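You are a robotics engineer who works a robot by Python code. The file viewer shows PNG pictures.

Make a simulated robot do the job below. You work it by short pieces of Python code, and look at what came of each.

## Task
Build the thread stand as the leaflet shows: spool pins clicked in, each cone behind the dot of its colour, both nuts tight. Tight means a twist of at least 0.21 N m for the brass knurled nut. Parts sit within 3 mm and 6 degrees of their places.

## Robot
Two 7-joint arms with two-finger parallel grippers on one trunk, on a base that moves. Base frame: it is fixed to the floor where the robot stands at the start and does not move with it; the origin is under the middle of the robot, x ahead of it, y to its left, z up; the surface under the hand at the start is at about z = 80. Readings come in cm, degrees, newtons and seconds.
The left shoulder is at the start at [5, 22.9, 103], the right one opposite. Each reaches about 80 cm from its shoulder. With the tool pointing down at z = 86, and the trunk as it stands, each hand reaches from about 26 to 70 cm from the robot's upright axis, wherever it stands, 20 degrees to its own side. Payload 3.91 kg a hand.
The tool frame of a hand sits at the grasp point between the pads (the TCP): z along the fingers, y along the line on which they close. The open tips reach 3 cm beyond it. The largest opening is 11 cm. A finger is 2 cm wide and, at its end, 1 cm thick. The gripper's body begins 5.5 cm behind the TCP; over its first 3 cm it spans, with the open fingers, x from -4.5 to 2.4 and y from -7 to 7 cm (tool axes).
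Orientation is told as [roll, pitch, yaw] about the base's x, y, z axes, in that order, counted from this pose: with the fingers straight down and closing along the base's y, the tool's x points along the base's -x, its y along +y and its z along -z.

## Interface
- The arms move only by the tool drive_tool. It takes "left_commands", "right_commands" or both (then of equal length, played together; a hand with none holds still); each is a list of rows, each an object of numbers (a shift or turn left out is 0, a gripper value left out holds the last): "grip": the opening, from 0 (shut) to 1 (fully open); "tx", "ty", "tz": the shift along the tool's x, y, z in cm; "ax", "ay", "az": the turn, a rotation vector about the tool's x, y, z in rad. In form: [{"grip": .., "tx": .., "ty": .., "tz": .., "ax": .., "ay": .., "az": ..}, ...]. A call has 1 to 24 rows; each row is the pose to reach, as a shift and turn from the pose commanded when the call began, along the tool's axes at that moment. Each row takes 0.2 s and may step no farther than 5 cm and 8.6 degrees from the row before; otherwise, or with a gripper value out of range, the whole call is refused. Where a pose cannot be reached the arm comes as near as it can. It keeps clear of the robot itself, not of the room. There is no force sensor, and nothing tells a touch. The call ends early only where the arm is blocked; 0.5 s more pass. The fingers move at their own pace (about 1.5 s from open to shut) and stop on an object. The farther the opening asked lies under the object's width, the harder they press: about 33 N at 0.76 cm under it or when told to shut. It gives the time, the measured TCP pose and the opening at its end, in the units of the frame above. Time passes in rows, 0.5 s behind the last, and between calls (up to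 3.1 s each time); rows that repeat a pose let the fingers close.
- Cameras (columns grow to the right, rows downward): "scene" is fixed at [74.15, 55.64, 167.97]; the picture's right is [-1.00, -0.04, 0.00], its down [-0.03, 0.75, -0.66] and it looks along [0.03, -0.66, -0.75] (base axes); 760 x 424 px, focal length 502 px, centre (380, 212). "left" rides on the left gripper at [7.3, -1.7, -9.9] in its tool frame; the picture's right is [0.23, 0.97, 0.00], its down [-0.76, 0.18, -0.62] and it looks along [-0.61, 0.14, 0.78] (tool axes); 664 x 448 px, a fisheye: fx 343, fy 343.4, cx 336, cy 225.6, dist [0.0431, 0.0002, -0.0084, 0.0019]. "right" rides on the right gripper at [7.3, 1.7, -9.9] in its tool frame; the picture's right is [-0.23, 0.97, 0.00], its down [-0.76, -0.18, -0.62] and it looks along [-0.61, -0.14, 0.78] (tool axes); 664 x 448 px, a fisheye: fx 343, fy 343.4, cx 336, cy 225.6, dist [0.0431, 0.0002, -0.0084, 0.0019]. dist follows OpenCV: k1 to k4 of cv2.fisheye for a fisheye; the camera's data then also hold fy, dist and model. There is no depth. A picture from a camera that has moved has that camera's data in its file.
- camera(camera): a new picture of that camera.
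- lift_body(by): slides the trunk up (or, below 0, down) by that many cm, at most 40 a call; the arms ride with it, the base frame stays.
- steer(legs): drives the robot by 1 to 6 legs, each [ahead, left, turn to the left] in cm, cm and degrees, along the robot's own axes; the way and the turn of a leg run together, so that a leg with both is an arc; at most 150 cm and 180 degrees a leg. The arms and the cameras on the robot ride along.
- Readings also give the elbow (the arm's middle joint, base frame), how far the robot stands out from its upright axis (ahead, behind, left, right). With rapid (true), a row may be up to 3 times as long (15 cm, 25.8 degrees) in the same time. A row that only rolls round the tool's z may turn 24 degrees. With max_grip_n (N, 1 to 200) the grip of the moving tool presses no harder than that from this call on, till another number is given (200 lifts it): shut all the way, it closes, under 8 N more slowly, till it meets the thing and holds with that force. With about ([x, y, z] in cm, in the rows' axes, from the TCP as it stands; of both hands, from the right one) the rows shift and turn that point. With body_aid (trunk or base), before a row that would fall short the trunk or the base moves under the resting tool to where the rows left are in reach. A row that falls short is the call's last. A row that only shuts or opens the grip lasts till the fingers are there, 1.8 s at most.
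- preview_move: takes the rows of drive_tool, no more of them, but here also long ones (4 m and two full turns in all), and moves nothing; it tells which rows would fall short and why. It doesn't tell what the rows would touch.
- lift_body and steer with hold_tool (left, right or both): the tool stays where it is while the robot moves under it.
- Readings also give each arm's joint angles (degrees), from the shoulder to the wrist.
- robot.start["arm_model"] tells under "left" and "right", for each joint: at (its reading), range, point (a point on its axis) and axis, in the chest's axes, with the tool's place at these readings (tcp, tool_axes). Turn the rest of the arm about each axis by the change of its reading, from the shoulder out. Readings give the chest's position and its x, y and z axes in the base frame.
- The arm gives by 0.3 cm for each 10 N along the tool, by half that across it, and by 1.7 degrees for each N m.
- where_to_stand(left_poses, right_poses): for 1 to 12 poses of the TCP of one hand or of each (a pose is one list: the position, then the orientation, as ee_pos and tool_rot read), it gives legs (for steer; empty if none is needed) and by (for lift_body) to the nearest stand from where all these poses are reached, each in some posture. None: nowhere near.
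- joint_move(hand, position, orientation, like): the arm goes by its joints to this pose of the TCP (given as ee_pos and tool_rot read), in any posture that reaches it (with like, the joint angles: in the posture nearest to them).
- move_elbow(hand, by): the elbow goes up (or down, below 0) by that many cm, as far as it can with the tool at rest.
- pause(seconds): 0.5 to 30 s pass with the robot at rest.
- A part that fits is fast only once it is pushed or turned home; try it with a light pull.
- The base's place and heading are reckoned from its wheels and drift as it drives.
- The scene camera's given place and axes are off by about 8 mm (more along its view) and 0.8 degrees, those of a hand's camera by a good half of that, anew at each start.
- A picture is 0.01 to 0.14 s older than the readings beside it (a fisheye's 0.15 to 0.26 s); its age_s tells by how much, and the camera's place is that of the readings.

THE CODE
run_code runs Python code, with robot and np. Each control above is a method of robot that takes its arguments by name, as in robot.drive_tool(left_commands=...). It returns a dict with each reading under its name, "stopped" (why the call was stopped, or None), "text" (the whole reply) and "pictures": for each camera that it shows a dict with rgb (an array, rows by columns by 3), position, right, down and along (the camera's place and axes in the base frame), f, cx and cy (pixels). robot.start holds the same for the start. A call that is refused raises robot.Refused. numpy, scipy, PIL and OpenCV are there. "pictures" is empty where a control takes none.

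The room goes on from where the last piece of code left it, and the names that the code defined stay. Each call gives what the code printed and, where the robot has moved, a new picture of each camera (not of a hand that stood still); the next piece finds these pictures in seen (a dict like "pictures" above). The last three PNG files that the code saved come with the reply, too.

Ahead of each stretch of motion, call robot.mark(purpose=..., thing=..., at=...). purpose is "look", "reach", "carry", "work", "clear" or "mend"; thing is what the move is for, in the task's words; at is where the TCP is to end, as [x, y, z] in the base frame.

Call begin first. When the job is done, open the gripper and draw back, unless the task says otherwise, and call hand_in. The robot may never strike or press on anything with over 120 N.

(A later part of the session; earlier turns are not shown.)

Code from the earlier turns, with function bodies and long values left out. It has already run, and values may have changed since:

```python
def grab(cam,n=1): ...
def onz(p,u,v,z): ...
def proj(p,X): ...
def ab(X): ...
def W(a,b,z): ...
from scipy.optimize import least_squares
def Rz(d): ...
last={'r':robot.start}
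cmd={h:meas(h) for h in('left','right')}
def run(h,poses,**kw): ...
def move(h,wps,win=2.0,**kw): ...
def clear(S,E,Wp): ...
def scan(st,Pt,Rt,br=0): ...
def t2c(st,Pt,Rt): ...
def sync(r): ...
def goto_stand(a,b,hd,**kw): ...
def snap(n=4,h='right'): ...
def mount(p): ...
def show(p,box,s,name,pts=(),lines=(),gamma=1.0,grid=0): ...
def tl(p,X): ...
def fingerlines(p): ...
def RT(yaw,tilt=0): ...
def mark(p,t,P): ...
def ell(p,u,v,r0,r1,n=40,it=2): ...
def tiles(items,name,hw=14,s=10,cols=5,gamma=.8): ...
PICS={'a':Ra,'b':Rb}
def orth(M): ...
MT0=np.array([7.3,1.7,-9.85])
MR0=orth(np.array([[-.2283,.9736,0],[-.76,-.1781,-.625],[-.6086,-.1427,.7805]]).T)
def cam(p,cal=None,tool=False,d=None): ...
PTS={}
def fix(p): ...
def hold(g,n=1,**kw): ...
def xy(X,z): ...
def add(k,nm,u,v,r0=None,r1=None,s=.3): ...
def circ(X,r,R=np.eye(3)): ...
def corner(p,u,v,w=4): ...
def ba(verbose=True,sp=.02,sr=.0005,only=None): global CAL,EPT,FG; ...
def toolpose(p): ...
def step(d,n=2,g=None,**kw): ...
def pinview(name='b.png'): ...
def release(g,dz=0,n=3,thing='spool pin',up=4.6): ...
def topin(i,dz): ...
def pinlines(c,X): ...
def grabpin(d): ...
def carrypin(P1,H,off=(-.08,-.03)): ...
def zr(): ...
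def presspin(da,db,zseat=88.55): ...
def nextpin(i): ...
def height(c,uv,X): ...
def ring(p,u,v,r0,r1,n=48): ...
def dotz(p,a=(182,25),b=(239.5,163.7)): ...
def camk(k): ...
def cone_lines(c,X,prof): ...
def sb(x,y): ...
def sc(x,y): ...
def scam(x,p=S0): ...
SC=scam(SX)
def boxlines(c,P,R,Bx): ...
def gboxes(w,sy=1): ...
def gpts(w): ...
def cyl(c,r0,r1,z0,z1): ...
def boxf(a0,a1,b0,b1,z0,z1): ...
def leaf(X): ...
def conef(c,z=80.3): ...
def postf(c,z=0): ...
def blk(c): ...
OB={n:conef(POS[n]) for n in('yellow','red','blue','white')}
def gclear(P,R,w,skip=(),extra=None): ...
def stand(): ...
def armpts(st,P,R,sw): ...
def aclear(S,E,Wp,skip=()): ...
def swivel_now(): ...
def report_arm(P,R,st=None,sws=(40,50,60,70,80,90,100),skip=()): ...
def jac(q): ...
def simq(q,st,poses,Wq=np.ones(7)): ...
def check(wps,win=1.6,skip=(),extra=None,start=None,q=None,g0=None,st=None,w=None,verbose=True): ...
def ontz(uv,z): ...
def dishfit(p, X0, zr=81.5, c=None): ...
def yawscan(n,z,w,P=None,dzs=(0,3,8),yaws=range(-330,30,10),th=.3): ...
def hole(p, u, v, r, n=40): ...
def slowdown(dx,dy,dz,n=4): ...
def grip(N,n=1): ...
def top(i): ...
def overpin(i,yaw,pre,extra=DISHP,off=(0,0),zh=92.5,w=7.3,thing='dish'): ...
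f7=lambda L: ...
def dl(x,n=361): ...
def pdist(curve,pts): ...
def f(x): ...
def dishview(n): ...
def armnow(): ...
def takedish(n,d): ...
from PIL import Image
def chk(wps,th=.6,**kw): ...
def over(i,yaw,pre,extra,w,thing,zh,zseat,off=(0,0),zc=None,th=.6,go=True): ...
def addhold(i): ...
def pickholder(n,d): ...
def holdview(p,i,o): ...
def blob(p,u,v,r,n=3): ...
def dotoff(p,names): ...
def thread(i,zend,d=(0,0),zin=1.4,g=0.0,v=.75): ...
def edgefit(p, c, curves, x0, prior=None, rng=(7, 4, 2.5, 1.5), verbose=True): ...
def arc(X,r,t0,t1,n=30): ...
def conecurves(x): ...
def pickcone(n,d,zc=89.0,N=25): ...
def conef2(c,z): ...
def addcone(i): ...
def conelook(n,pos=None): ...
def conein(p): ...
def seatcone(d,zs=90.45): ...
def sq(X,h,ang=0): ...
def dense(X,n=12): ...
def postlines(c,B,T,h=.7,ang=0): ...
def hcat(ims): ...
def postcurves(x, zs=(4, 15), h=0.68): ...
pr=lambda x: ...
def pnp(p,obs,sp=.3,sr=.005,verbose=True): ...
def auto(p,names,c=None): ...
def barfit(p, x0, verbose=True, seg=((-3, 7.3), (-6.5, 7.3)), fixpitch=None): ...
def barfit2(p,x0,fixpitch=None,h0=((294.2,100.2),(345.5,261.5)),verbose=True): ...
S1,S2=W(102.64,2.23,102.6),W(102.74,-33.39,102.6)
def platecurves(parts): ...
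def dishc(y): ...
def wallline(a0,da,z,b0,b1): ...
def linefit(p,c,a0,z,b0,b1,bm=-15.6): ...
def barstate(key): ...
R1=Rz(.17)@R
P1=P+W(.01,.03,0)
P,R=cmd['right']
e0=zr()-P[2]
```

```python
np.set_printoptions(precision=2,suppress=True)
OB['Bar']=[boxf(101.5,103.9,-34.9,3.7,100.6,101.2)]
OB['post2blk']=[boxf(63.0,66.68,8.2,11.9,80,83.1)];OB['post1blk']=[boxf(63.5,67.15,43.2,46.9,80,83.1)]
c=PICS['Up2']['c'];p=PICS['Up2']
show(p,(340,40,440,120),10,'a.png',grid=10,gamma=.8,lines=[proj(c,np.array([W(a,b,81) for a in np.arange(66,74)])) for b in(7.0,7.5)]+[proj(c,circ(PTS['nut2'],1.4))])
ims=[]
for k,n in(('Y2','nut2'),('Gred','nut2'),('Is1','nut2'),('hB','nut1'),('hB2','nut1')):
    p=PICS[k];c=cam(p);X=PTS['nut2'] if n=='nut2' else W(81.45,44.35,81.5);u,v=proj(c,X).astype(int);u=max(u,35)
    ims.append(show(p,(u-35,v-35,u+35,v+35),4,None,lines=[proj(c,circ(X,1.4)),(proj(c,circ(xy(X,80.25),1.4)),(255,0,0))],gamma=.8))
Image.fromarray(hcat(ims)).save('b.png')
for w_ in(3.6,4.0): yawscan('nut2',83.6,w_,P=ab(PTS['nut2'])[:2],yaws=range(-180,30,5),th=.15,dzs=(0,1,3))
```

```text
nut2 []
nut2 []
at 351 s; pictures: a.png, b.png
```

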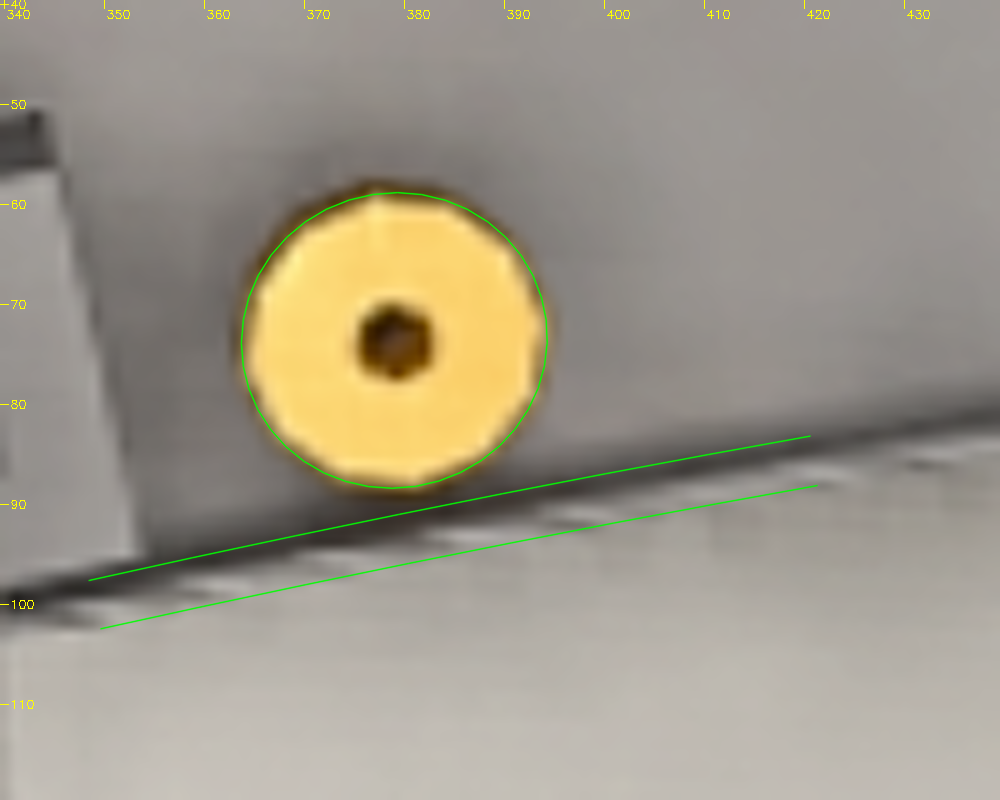

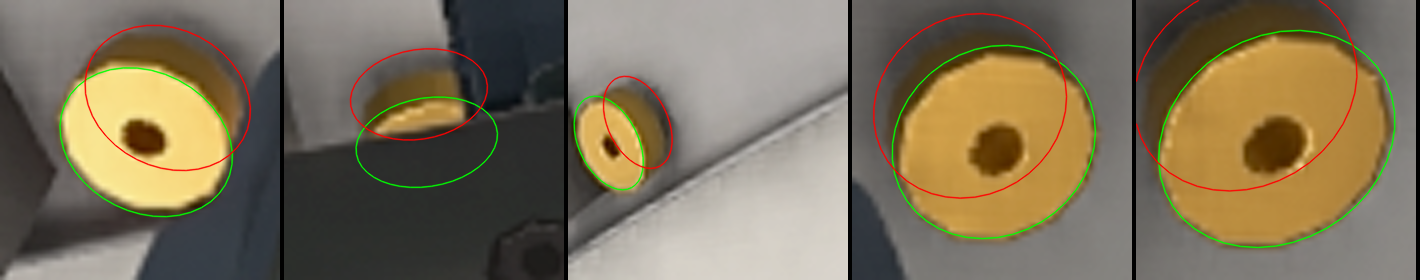

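```python
ims=[]
for k in('Up2','Lred','Y2','Gred'):
    p=PICS[k];c=p.get('c') or cam(p);X=W(75,7.25,81);u,v=proj(c,X).astype(int)
    ims.append(show(p,(u-14,v-16,u+14,v+16),13,None,lines=[proj(c,np.array([W(a,b,81) for a in np.arange(73,78)])) for b in(7.0,7.5)],gamma=.9) if k in('Up2','Lred') else None)
ims=[i for i in ims if i is not None]
Image.fromarray(hcat(ims)).save('a.png')
ims=[]
for k,box in(('hB',(555,35,605,85)),('Y',(490,95,535,145)),('Is1',(135,55,185,105)),('Lp1',(230,45,270,95))):
    ims.append(show(PICS[k],box,8,None,grid=10,gamma=.9))
Image.fromarray(hcat(ims)).save('b.png')
```

```text
at 351 s; pictures: a.png, b.png
```

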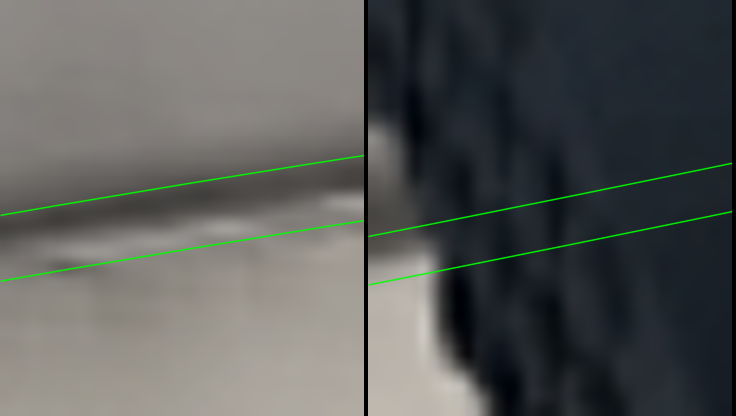

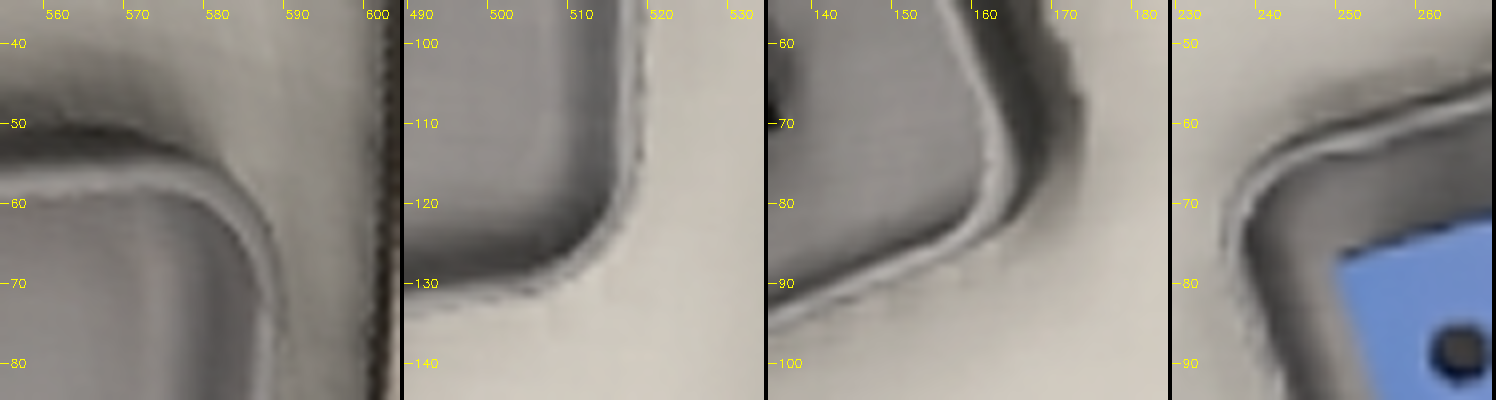

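```python
cY=pnp(PICS['Y'],auto(PICS['Y'],['barh2','barh','nut2','rack1','rack2','ydot']),sp=.2,sr=.003)
pI=PICS['Is1'];c=cam(pI);cI=pnp(pI,auto(pI,['rack1','rack2','nut2'])+[(n,corner(pI,*proj(c,PTS[n]),3)) for n in('pc1','pc2')],sp=.15,sr=.003,verbose=False)
for z in(80.7,80.9,81.1): print(z,ab(onz(cY,517.2,100,z)),ab(onz(cI,159.3,60,z)),'|',ab(onz(cY,495,131.6,z)),ab(onz(cI,140,91.6,z)))
# nut side
for k,c in(('Y2',cam(PICS['Y2'])),('Is1',cI),('Lred',cam(PICS['Lred']))):
    p=PICS[k];az=np.degrees(np.arctan2(*ab(c['position']-PTS['nut2'])[[1,0]]))
    y,E=edgefit(p,c,lambda y:[arc(W(y[0],y[1],81.5),y[2],az+100,az+440,50),arc(W(y[0],y[1],y[3]),y[2],az-60,az+60,25)],[69.24,9.29,1.38,80.65],rng=(3,2,1.5))
show(PICS['Y2'],(180,170,245,235),12,'a.png',grid=10,gamma=.7)
show(PICS['Is1'],(0,115,40,160),16,'b.png',grid=10,gamma=.7)
```

```text
pnp d [ 0.01 -0.1   0.28] [ 0.09 -0.19 -0.04] sd [0.04 0.03 0.03] [0.12 0.16 0.05] TCP [76.86 10.99 93.35] res [ 2.3 -0.8 -0.6 -0.  -0.4  0.8  0.1  0.1  0.  -0.1  0.  -0.1]
80.7 [90.26  9.06 80.7 ] [90.07  8.81 80.7 ] | [88.45  6.85 80.7 ] [87.11  7.   80.7 ]
80.9 [90.16  9.14 80.9 ] [90.18  8.82 80.9 ] | [88.36  6.95 80.9 ] [87.24  7.02 80.9 ]
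81.1 [90.06  9.23 81.1 ] [90.29  8.82 81.1 ] | [88.28  7.05 81.1 ] [87.37  7.04 81.1 ]
fit [69.27  9.39  1.34 80.58] med res 0.2
fit [69.24  9.29  1.35 80.07] med res 0.18
fit [69.26  9.3   1.35 80.65] med res 0.19
at 351 s; pictures: a.png, b.png
```

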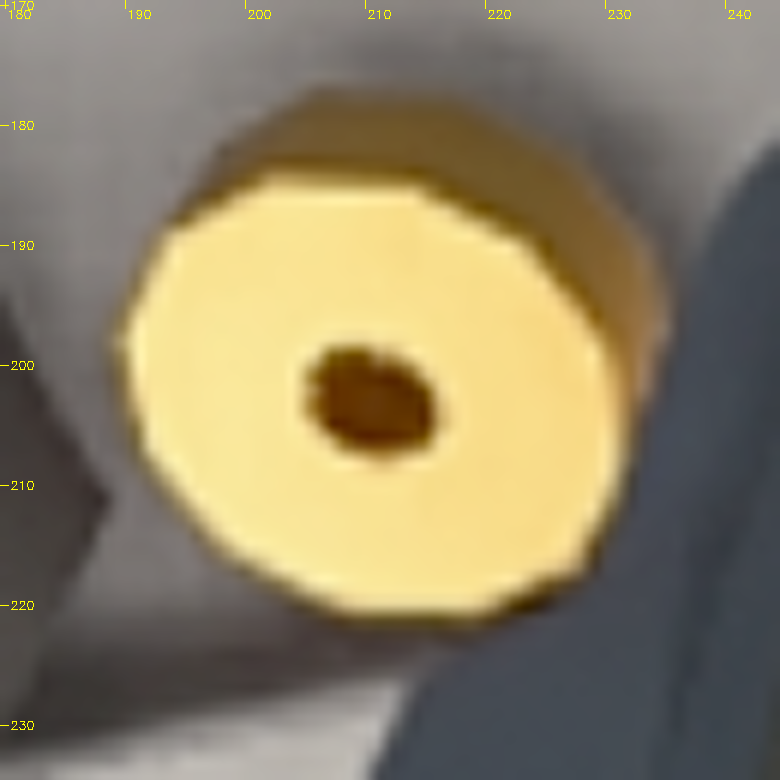

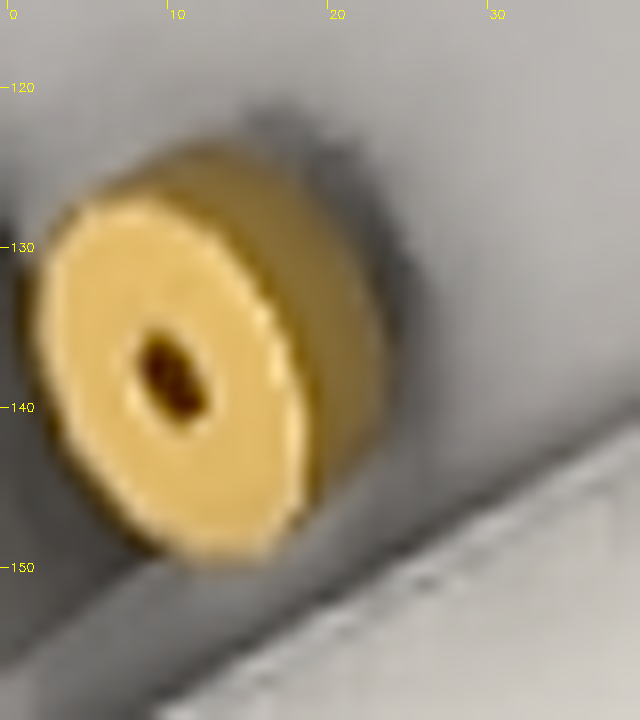

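```python
c=cam(PICS['Y2']);V=np.array([ab(onz(c,*uv,81.5))[:2] for uv in[(189.3,198),(193.5,188.5),(202,184),(214,184.5),(223,190),(230,200),(228,217),(219.5,220.5),(208,220.5),(197,215),(191,207.5)]])-[69.27,9.39]
an=np.degrees(np.arctan2(V[:,1],V[:,0]));print(an%30,np.linalg.norm(V,axis=1));ph=np.degrees(np.angle(np.exp(12j*np.radians(an)).sum()))/12;print('vertex phase',ph)
OB['rim']=[boxf(56.6,90.4,47.5,47.9,80,80.9),boxf(56.6,90.4,6.9,7.4,80,80.9),boxf(56.6,57.1,7,48,80,80.9),boxf(90,90.4,7,48,80,80.9)]
N2=PTS['nut2'];P,R=cmd['right']
yawN=((ph+15)+15)%30-15;print('yaw',yawN)
wp=[dict(P=xy(P,105.8),g=.36,v=2),dict(P=W(95,-13,105.5),v=3.5),dict(P=W(72,7,92),R=RT(yawN)),dict(P=xy(N2,88.5),v=3),dict(P=xy(N2,85.8),v=2)]
o=check(wp,g0=.36);o=check([dict(P=xy(N2,84.0),v=1)],**o,skip=['nut2'])
NUTP=np.vstack([circ([0,0,2.5],1.4),circ([0,0,3.8],1.4)])
w2=[dict(P=xy(N2,88),v=2.5),dict(P=W(88,-22,101)),dict(P=W(97,-31.5,107.5),R=RT(-25),v=3.5),dict(P=xy(S2,107.5),v=2.5),dict(P=xy(S2,106.7),v=1)]
o=check(w2,**o,skip=['nut2','rim'],extra=NUTP,w=2.7)
o=check([dict(P=xy(S2,106),v=1)],**o,w=2.7)
for y_ in range(-60,-360,-60): o=check([dict(R=RT(y_),w=20)],**o,w=2.7)
print(last['r']["right joints allow a turn about the tool's z of"],last['r']['right_joint angles'])
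```

```text
[28.37 24.5  26.12 25.38 29.53 25.71 27.57 29.26 26.42 24.07 27.93] [1.4  1.41 1.42 1.44 1.38 1.33 1.42 1.37 1.41 1.44 1.43]
vertex phase -3.197024768779656
yaw 11.802975231220344
22 rows; hand (0.73, 'Bar', 0) arm (4.0, 'shelf', 2) joint margin (12, 1) reach 55.7 end q [  55.   78.  -75.  126. -107.   78.  -82.] elbow [ 77.4 -18.8 111.6]
4 rows; hand (0.1, 'rim', 3) arm (14.3, 'shelf', 0) joint margin (37, 0) reach 32.2 end q [  53.   77.  -77.  124. -110.   76.  -82.] elbow [ 77.4 -18.5 111. ]
21 rows; hand (0.74, 'P2', 18) arm (1.9, 'shelf', 16) joint margin (8, 19) reach 60.3 end q [  34.  103.  -39.   26.  -82.   98. -164.] elbow [ 73.7 -26.9 121.4]
3 rows; hand (1.0, 'P2', 2) arm (3.2, 'shelf', 0) joint margin (8, 0) reach 60.3 end q [  37.  103.  -43.   28.  -81.   97. -163.] elbow [ 73.6 -27.1 121.2]
4 rows; hand (1.0, 'P2', 0) arm (3.7, 'shelf', 0) joint margin (13, 0) reach 60.2 end q [  37.  103.  -43.   28.  -80.   97. -128.] elbow [ 73.6 -27.1 121.2]
5 rows; hand (1.0, 'P2', 0) arm (3.7, 'shelf', 0) joint margin (18, 0) reach 60.2 end q [ 35. 103. -44.  27. -79.  96. -68.] elbow [ 73.6 -27.1 121.4]
5 rows; hand (0.88, 'wall', 2) arm (3.7, 'shelf', 0) joint margin (19, 0) reach 60.2 end q [ 34. 104. -44.  27. -77.  96.  -9.] elbow [ 73.6 -27.  121.6]
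5 rows; hand (1.0, 'P2', 0) arm (3.7, 'shelf', 0) joint margin (19, 0) reach 60.2 end q [ 32. 104. -45.  27. -75.  95.  51.] elbow [ 73.6 -27.  121.8]
5 rows; hand (1.0, 'P2', 0) arm (3.7, 'shelf', 0) joint margin (20, 0) reach 60.2 end q [ 31. 104. -46.  27. -72.  95. 111.] elbow [ 73.5 -26.9 122. ]
[230.0, -100.0] [62.6, 94.5, -51.8, 56.8, -94.2, 100.2, -65.5]
at 351 s; pictures: none, as the robot has not moved
```

```python
yawN=-18.2;P,R=cmd['right']
wp=[dict(P=xy(P,105.8),g=.36,v=2),dict(P=W(95,-13,105.3),v=3.5),dict(P=W(73,6,92),R=RT(yawN)),dict(P=xy(N2,88.5),v=3),dict(P=xy(N2,86.0),v=2)]
chk(wp,g0=.36,th=.6)
run('right',release(.36,.2,n=2,thing='blue bar',up=2.5))
mark('reach','brass knurled nut',xy(N2,84.0))
move('right',wp,win=1.6)
p=snap(10);c=cam(p);p['ep']=5;PICS['Ln2']=p;print(ab(c['P']))
show(p,(180,40,480,320),3,'a.png',grid=20,gamma=.8,lines=[proj(c,circ(N2,1.4))]+[proj(c,np.array([W(a,b,80.9) for a in np.arange(62,76)])) for b in(6.9,7.35)])
ps=grab('scene',10);u,v=proj(SC,c['P']+[0,0,9]).astype(int)
def boxlines(bx):
    x0,x1,y0,y1,z0,z1=bx;V=np.array([[x,y,z] for x in(x0,x1) for y in(y0,y1) for z in(z0,z1)]);return [V[[i,j]] for i in range(8) for j in range(i) if bin(i^j).count('1')==1]
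show(ps,(u-55,v-45,u+55,v+50),9,'b.png',gamma=.6,grid=10,lines=[proj(SC,tl(c,L_)) for L_ in boxlines(gboxes(4)[-2])],pts=[proj(SC,c['position'])]);psN=ps;cN=c
```

```text
18 rows; hand (0.73, 'Bar', 0) arm (4.1, 'shelf', 2) joint margin (12, 1) reach 55.7 end q [  55.   79.  -75.  126. -107.   78.  -52.] elbow [ 77.4 -18.9 111.7]
t=352.1 right abz=[102.63 -15.61 103.32] rpy=[0.1, 0.0, -113.8] w=3.95 err(abz)=[-0.12  0.13 -0.13] erot=[-0.04 -0.09  0.39] q=[62.4, 94.8, -52.1, 57.2, -93.8, 99.9, -65.8] elbow=[ 75.14 -26.15 117.3 ] chest=[ 25.3   -4.72 115.8 ] stop=None
t=356.0 right abz=[69.21  9.37 85.87] rpy=[0.2, 0.0, -42.5] w=3.95 err(abz)=[-0.03  0.08 -0.13] erot=[ 0.15 -0.13 -0.1 ] q=[54.5, 77.3, -74.9, 125.1, -107.8, 78.3, -51.4] elbow=[ 77.34 -18.94 111.67] chest=[ 25.33  -4.77 116.12] stop=None
[69.18  9.34 85.81]
at 356 s; pictures: scene, right, a.png, b.png
```

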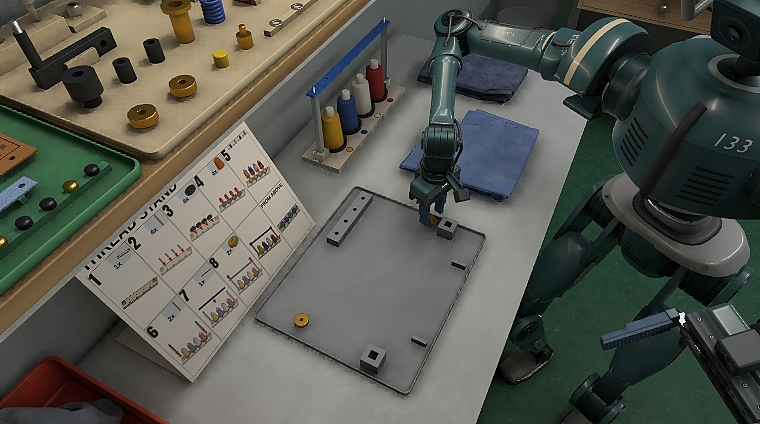

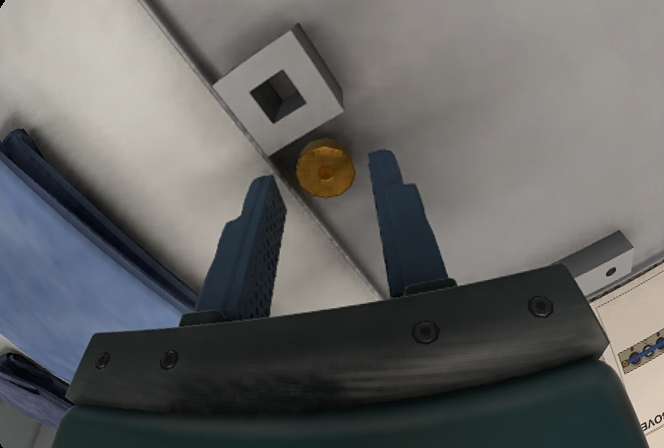

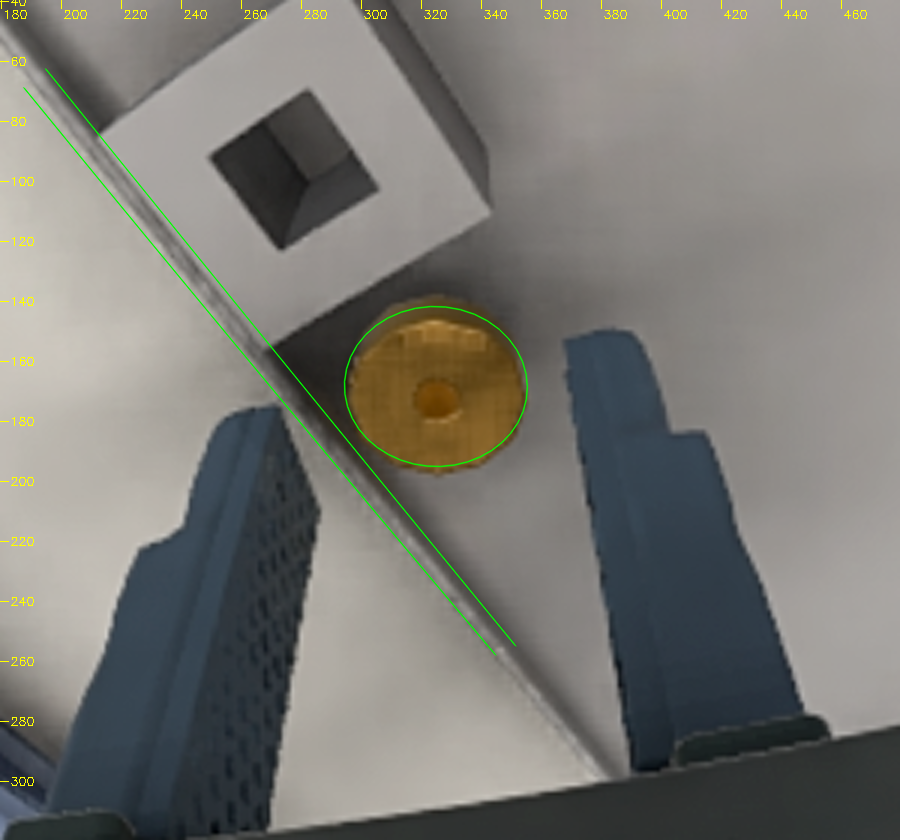

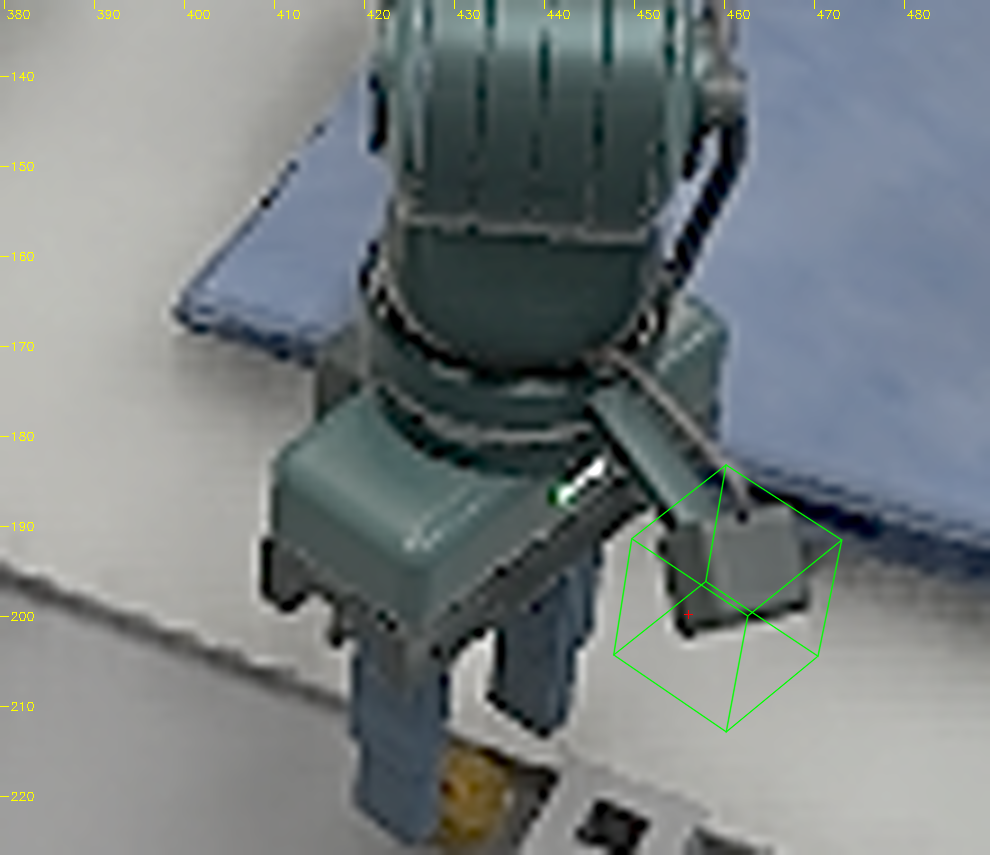

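```python
ct=cam(p,tool=True)
def tarc(C,r,t0,t1,n=30): t=np.radians(np.linspace(t0,t1,n));return np.array([[C[0]+r*np.cos(q),C[1]+r*np.sin(q),C[2]] for q in t])
uvh=hole(p,325,173,7.5);print(uvh,[ontz(uvh,z) for z in(4.1,4.3,4.5)])
# depth from the block: known top height and size
blk=[(212.5,84.3),(268.5,156.3),(343.5,110.5)];hl=[(249.3,91.7),(282.5,69.3),(306,102),(273.3,123)]
for z in(2.5,2.7,2.9):
    Bk=np.array([ontz(u_,z) for u_ in blk]);Hl=np.array([ontz(u_,z) for u_ in hl]);print(z,np.linalg.norm(Bk[1]-Bk[0]),np.linalg.norm(Bk[2]-Bk[1]),np.linalg.norm(Hl-np.roll(Hl,1,0),axis=1))
cU=PICS['Up2']['c'];Bu=np.array([onz(cU,*u_,83.1) for u_ in[(304.2,65.6),(345.3,56),(353.7,95.5)]]);print('block',ab(Bu[0]),ab(Bu[1]),ab(Bu[2]),np.linalg.norm(Bu[1]-Bu[0]),np.linalg.norm(Bu[2]-Bu[1]))
cc=pnp(p,[('nut2',uvh),('rack1',ell(p,610.5,272,2,8)[0]),(Bu[1],blk[2]),(Bu[2],blk[1])],sp=.15,sr=.003)
show(p,(290,130,360,205),12,'a.png',grid=10,gamma=.8,pts=[uvh])
# camera housing
def hb(y):
    hw,hh,d1,ox,oy=y;return [MT0+MR0@[ox+sx*hw,oy+sy*hh,-d1] for sx,sy in((1,1),(-1,1),(-1,-1),(1,-1))]
U=np.array([(455,189.5),(467,187.7),(469.2,197.7),(456,200.8)])
best=None
for perm in([0,1,2,3],[1,0,3,2],[3,2,1,0],[2,3,0,1]):
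    s=least_squares(lambda y:np.concatenate([(proj(SC,tl(cN,np.array(hb(y))[perm]))-U).ravel(),y[3:]*1.0]),[1.4,1.2,2,0,0])
    print(perm,s.x,round(s.cost,2),np.hypot(*np.array(hb(s.x))[:,:2].T))
```

```text
[325.72 172.92] [array([-0.15, -0.01,  4.1 ]), array([-0.26, -0.04,  4.3 ]), array([-0.37, -0.07,  4.5 ])]
2.5 3.522849270814321 3.4547792740421617 [1.48 1.47 1.45 1.48]
2.7 3.581527837251312 3.512324028180951 [1.5  1.5  1.48 1.51]
2.9 3.6402064036883046 3.5698687823197424 [1.53 1.52 1.5  1.53]
block [63.06 11.9  83.1 ] [66.64 11.86 83.1 ] [66.57  8.23 83.1 ] 3.579529792511781 3.6296611971459836
pnp d [-0.47 -0.48 -0.67] [ -0.1    0.09 -30.47] sd [0.04 0.1  0.2 ] [0.17 0.19 0.41] TCP [68.7   8.86 85.14] res [ 14.4  -0.3 -30.1   0.3 -34.1  -1.3   0.6  30.4]
[0, 1, 2, 3] [ 1.38  1.02  1.87 -0.05  0.39] 9.44 [7.68 7.7  9.27 9.25]
[1, 0, 3, 2] [-1.38  1.02  1.87 -0.05  0.39] 9.44 [7.7  7.68 9.25 9.27]
[3, 2, 1, 0] [ 1.38 -1.02  1.87 -0.05  0.39] 9.44 [9.25 9.27 7.7  7.68]
[2, 3, 0, 1] [-1.38 -1.02  1.87 -0.05  0.39] 9.44 [9.27 9.25 7.68 7.7 ]
at 356 s; pictures: a.png
```

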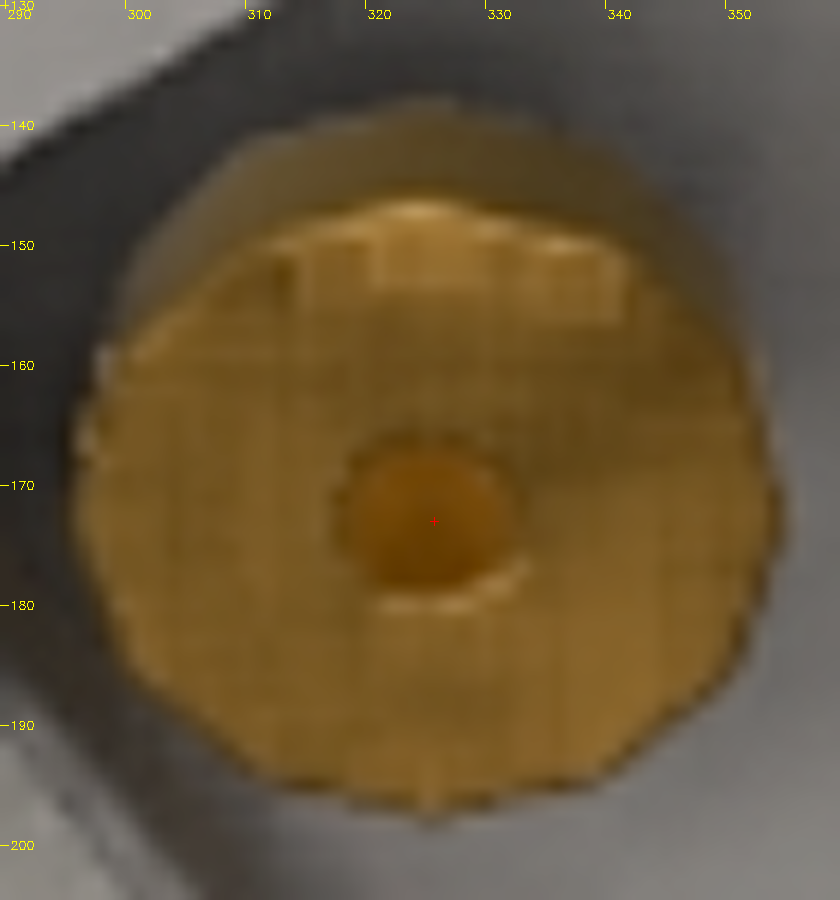

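```python
P,R=cmd['right'];P1=P+R@[-.29,-.05,0];e0=zr()-P[2]
run('right',[(P1+[0,0,-dz],R,.34) for dz in(.6,1.2,1.62,1.85)])
print('e',zr()-cmd['right'][0][2]-e0)
def nutfit(p,x0,full=True,r=None):
    ct=cam(p,tool=True)
    cur=(lambda y:[tarc(y,y[3],-55,55,30),tarc(y,y[3],125,235,30)]) if not full else (lambda y:[tarc(y,y[3],0,359,72)])
    y,E=edgefit(p,ct,cur,x0,prior=lambda y:[(y[2]-x0[2])*100] if r is None else[(y[3]-r)*300],rng=(4,2.5,1.5));return y,[proj(ct,X) for X in cur(y)]
p=snap(6);y,L=nutfit(p,[0,0,2.5,1.38])
show(p,(260,130,390,260),7,'a.png',grid=10,gamma=.8,lines=L)
```

```text
t=357.0 right abz=[69.39  9.25 84.3 ] rpy=[0.2, 0.0, -42.5] w=3.74 err(abz)=[-0.11  0.09  0.15] erot=[ 0.15 -0.13 -0.1 ] q=[52.6, 76.8, -76.0, 123.6, -109.8, 76.0, -51.8] elbow=[ 77.44 -18.58 111.16] chest=[ 25.29  -4.8  116.13] stop=None
e 0.2799999999999869
fit [0.14 0.05 2.5  1.33] med res 0.39
at 357 s; pictures: scene, right, a.png
```

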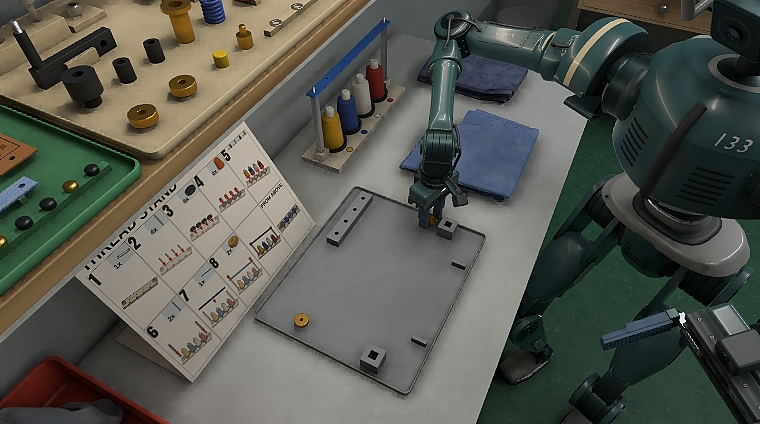

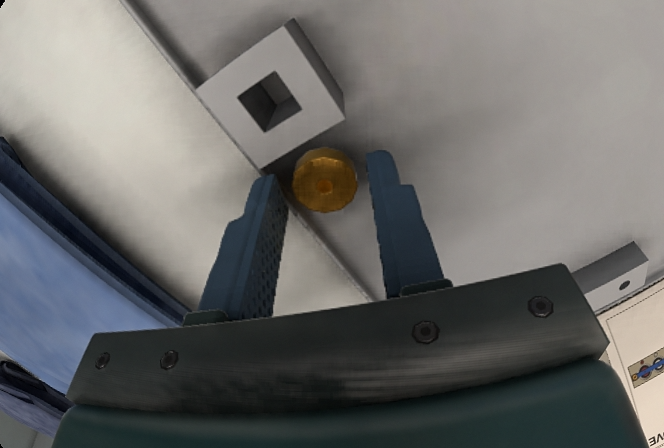

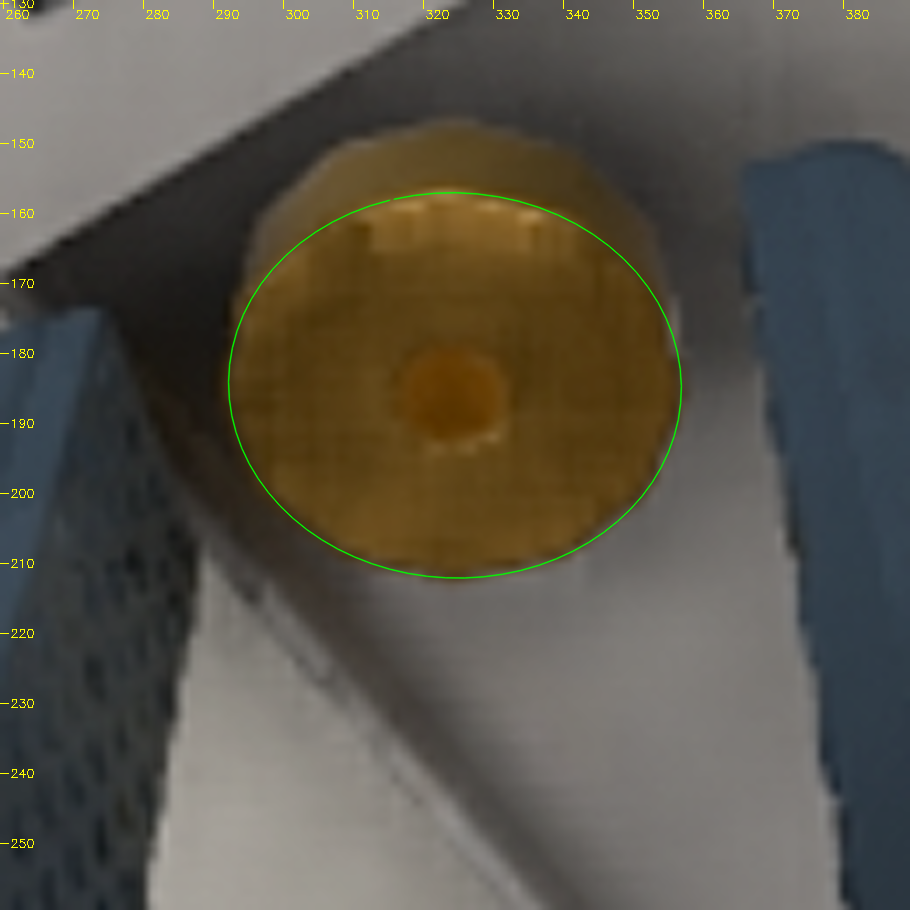

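```python
p0=PICS['Ln2'];p['ep']=5;PICS['Dn2']=p
A0=[corner(p0,*u_,4) for u_ in [(268.5,156.3),(343.5,110.5),(249.3,91.7),(282.5,69.3),(306,102),(273.3,123)]]
A1=[corner(p,*u_,4) for u_ in [(260.5,168.5),(345,119),(237.5,97),(275,71),(301.5,108.5),(264.5,132)]]
X0=np.array([ontz(u_,2.87) for u_ in A0]);ct=cam(p,tool=True)
s=least_squares(lambda d:(proj(ct,X0-d)-np.array(A1)).ravel(),[0,0,1.5]);print('hand moved (tool)',s.x,np.abs(s.fun).max())
y0,_=nutfit(p0,[-.3,-.05,4.4,1.36]);y1,_=nutfit(p,[*(y0[:3]-s.x),y0[3]])
print(last['r']['right_joint angles'])
show(p,(180,60,400,300),4,'a.png',grid=20,gamma=.8,pts=A1)
```

```text
hand moved (tool) [-0.27 -0.03  1.46] 2.0047803734812533
fit [-0.33 -0.07  4.4   1.36] med res 0.33
fit [-0.12 -0.03  2.94  1.38] med res 0.39
[52.6, 76.8, -76.0, 123.6, -109.8, 76.0, -51.8]
at 357 s; pictures: a.png
```

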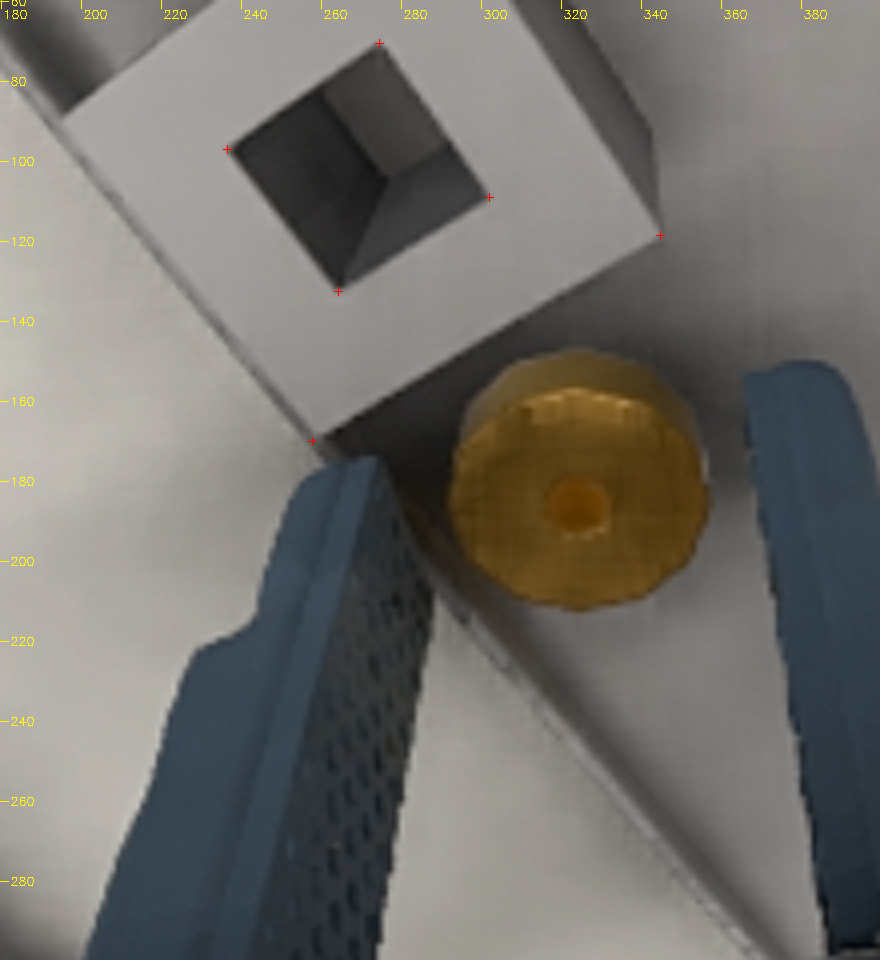

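```python
rr=robot.camera(camera='right');print(rr['text'][:400])
p=snap(8);ct=cam(p,tool=True);print(ab(cam(p)['P']),p.get('age_s'))
A1=[corner(p,*u_,4) for u_ in [(345,119),(237.5,97),(275,71),(301.5,108.5),(264.5,132)]];print(np.array(A1))
s=least_squares(lambda d:(proj(ct,X0[1:]-d)-np.array(A1)).ravel(),[0,0,1.5]);print('hand moved (tool)',s.x,np.abs(s.fun).max())
y1,L=nutfit(p,[*(y0[:3]-s.x),y0[3]])
ps=grab('scene',10);show(ps,(405,190,465,245),14,'b.png',gamma=.6,grid=10)
```

```text
taken
[69.39  9.21 84.24] 0.205
[[344.69 118.36]
 [236.38  96.97]
 [274.46  70.24]
 [301.87 108.97]
 [264.04 132.4 ]]
hand moved (tool) [-0.32 -0.07  1.66] 0.3947069333038655
fit [-0.01  0.    2.74  1.36] med res 0.39
at 357 s; pictures: b.png
```

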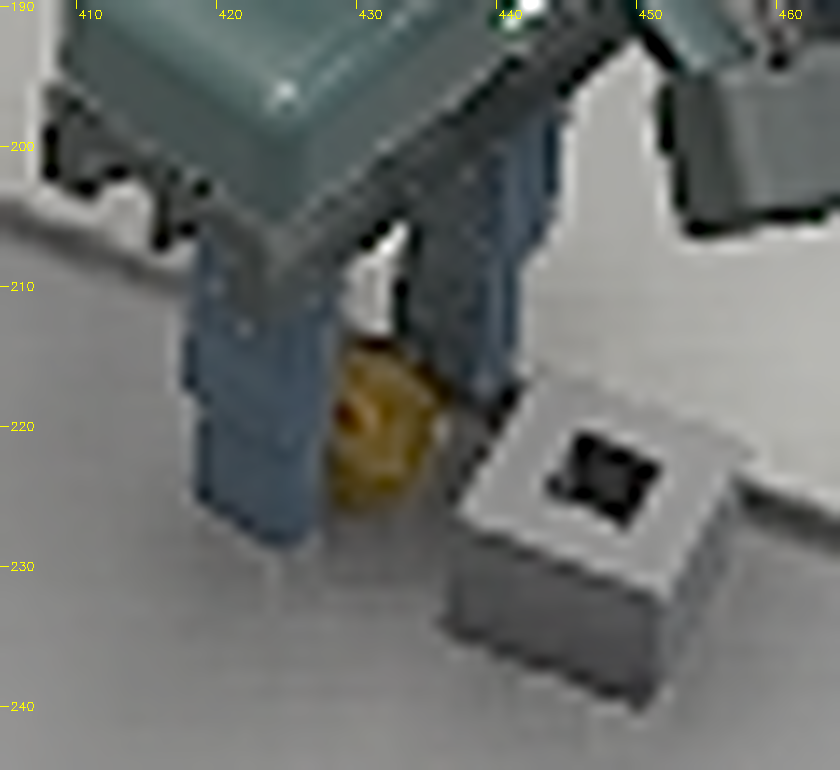

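```python
P,R=cmd['right']
run('right',[(P+[0,0,-.15],R,.34),(P+[0,0,-.3],R,.34)])
p=snap(8);ct=cam(p,tool=True);print(ab(cam(p)['P']))
A1=[corner(p,*u_,5) for u_ in np.array(A1)+[-1,1]];print(np.array(A1))
s=least_squares(lambda d:(proj(ct,X0[1:]-d)-np.array(A1)).ravel(),[0,0,1.5]);print('hand moved (tool)',s.x,np.abs(s.fun).max())
y1,L=nutfit(p,[*(y0[:3]-s.x),y0[3]])
```

```text
t=357.6 right abz=[69.39  9.27 84.29] rpy=[0.0, -0.2, -42.4] w=3.78 err(abz)=[-0.11  0.12  0.44] erot=[-0.13 -0.15  0.  ] q=[52.6, 76.6, -75.9, 123.4, -109.7, 76.2, -51.9] elbow=[ 77.44 -18.58 111.16] chest=[ 25.13  -4.74 116.31] stop=None
[69.39  9.26 84.21]
[[345.09 119.42]
 [235.4   97.87]
 [273.87  71.04]
 [301.49 110.1 ]
 [263.48 133.87]]
hand moved (tool) [-0.33 -0.08  1.8 ] 0.3894627103221069
fit [0.02 0.   2.6  1.36] med res 0.33
at 358 s; pictures: scene
```

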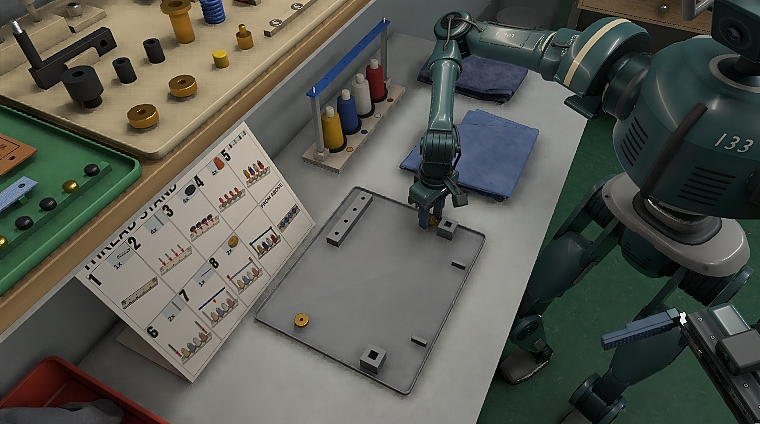

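```python
P,R=cmd['right']
run('right',[(P+[0,0,.47],R,.34)])
w=grip(45);p=snap(8);p['ep']=5;PICS['Gn2']=p;print(w)
y1,L=nutfit(p,[0,0,2.62,1.36],full=False)
show(p,(260,130,390,260),7,'a.png',grid=10,gamma=.8,lines=L)
```

```text
t=358.1 right abz=[69.39  9.26 84.29] rpy=[-0.1, -0.1, -42.4] w=3.75 err(abz)=[-0.11  0.11 -0.03] erot=[-0.14 -0.01 -0.  ] q=[52.7, 76.7, -75.9, 123.5, -109.6, 76.4, -51.9] elbow=[ 77.44 -18.58 111.16] chest=[ 25.24  -4.77 116.13] stop=None
t=358.6 right abz=[69.38  9.27 84.3 ] rpy=[0.0, -0.1, -42.5] w=2.67 err(abz)=[-0.12  0.12 -0.02] erot=[-0.07 -0.07 -0.1 ] q=[52.7, 76.6, -75.9, 123.5, -109.6, 76.4, -51.9] elbow=[ 77.44 -18.58 111.16] chest=[ 25.24  -4.78 116.14] stop=None
2.67
fit [-0.02 -0.01  2.62  1.36] med res 0.27
at 359 s; pictures: scene, right, a.png
```

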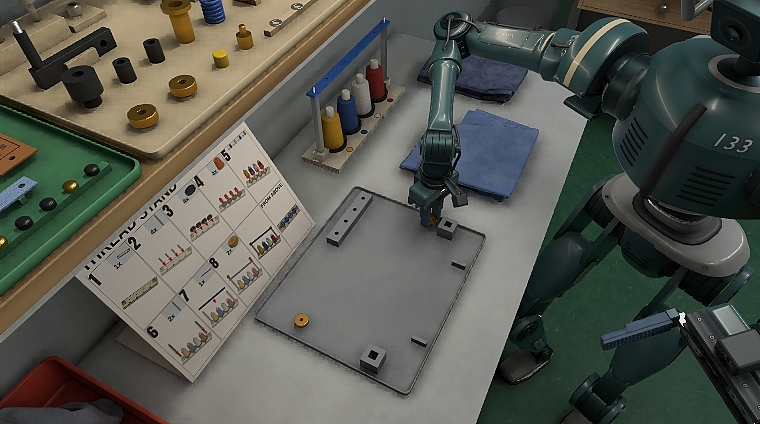

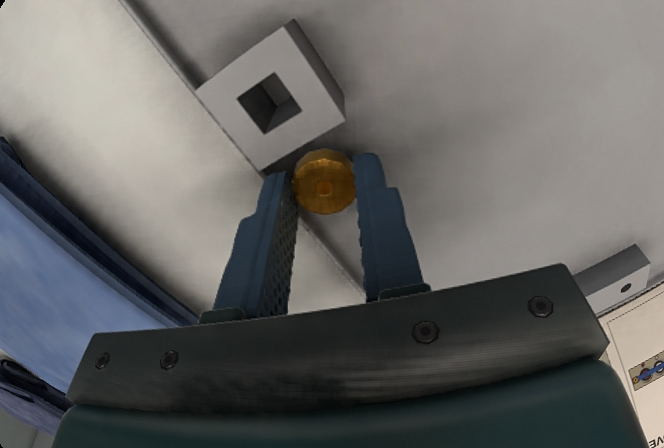

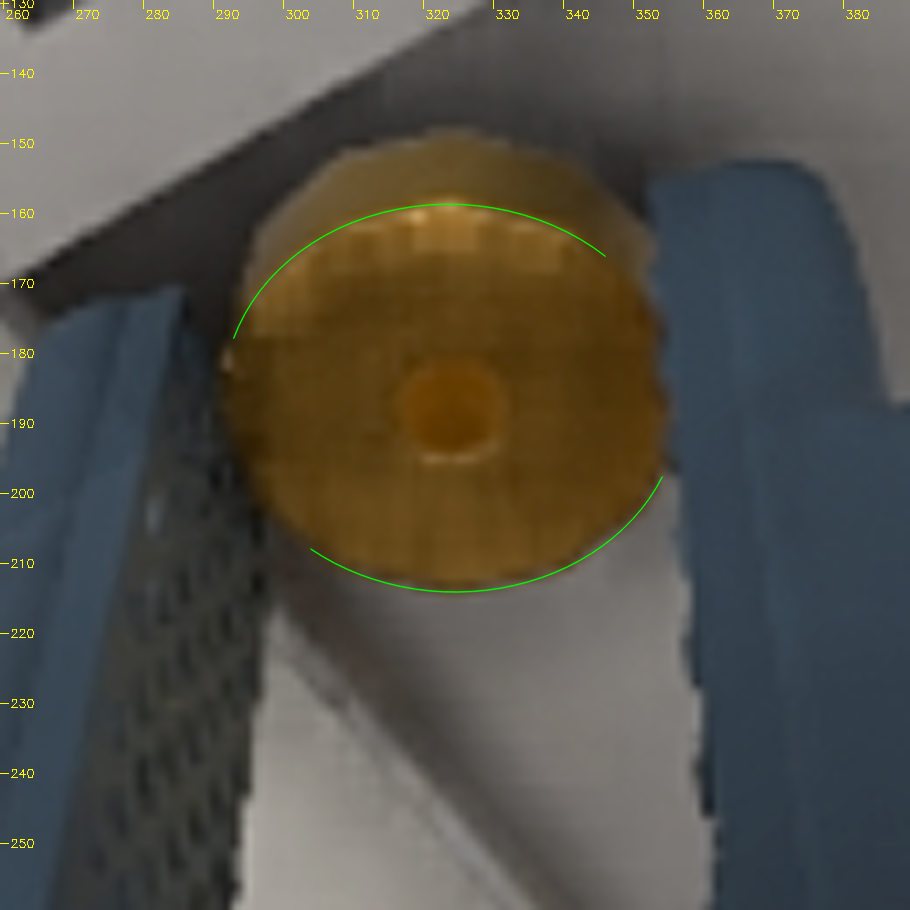

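```python
OB.pop('nut2');P,R=cmd['right']
mark('carry','brass knurled nut',xy(S2,106))
run('right',[(P+[0,0,dz],R,0) for dz in(.4,1.1,2.0)])
p=snap(6);y2,L=nutfit(p,y1,full=False)
if np.abs(y2-y1).max()>.08 or abs(last['r']['right_gripper_width']-w)>.1: raise RuntimeError('nut moved')
NUTP=np.vstack([circ([0,0,2.6],1.4),circ([0,0,3.5],1.4),circ([0,0,3.87],.7)])
P,R=cmd['right'];Rn=RT(-30);Xn=xy(S2,107.05)-W(.05,.03,0)
w2=[dict(P=xy(P,88.5),v=2.5),dict(P=W(88,-22,101),v=3.8),dict(P=W(97,-31.5,107.3),R=Rn,v=3.3),dict(P=xy(Xn,107.3),v=2.3),dict(P=Xn,v=.6)]
chk(w2,skip=['rim'],extra=NUTP,w=2.7,th=.25)
move('right',w2,win=1.8)
p=snap(10);c=cam(p);p['ep']=5;PICS['Hn2']=p;print(ab(c['P']));y2,L=nutfit(p,y1,full=False)
show(p,(0,0,664,448),2,'a.png',grid=50,gamma=.7,pts=[proj(c,PTS[n]) for n in('rdot','wdot','pc3','pc4')]+[proj(c,xy(S2,z)) for z in(101.2,102.55)])
show(p,(250,90,400,260),6,'b.png',grid=10,gamma=.7,lines=L+[proj(c,circ(xy(S2,z),.3)) for z in(101.2,102.5)])
```

```text
t=359.6 right abz=[69.43  9.19 86.31] rpy=[-0.1, -0.1, -42.6] w=2.66 err(abz)=[-0.07  0.04 -0.01] erot=[-0.14 -0.01 -0.2 ] q=[54.4, 77.9, -74.1, 125.2, -107.1, 78.8, -52.0] elbow=[ 77.39 -19.16 111.45] chest=[ 25.24  -4.77 116.15] stop=None
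fit [-0.02 -0.02  2.62  1.37] med res 0.29
21 rows; hand (0.4, 'P2', 20) arm (2.1, 'shelf', 16) joint margin (13, 20) reach 60.3 end q [  36.  103.  -39.   27.  -84.   98. -159.] elbow [ 73.7 -27.  121.5]
t=364.8 right abz=[102.61 -33.33 107.22] rpy=[0.1, 0.2, -54.0] w=2.66 err(abz)=[-0.08  0.09  0.17] erot=[0.22 0.04 0.2 ] q=[36.8, 102.2, -35.6, 27.4, -87.0, 99.7, -158.1] elbow=[ 73.7  -27.55 121.18] chest=[ 25.31  -4.68 115.79] stop=None
[102.63 -33.37 107.06]
fit [-0.07 -0.01  2.62  1.33] med res 0.21
at 365 s; pictures: scene, right, a.png, b.png
```

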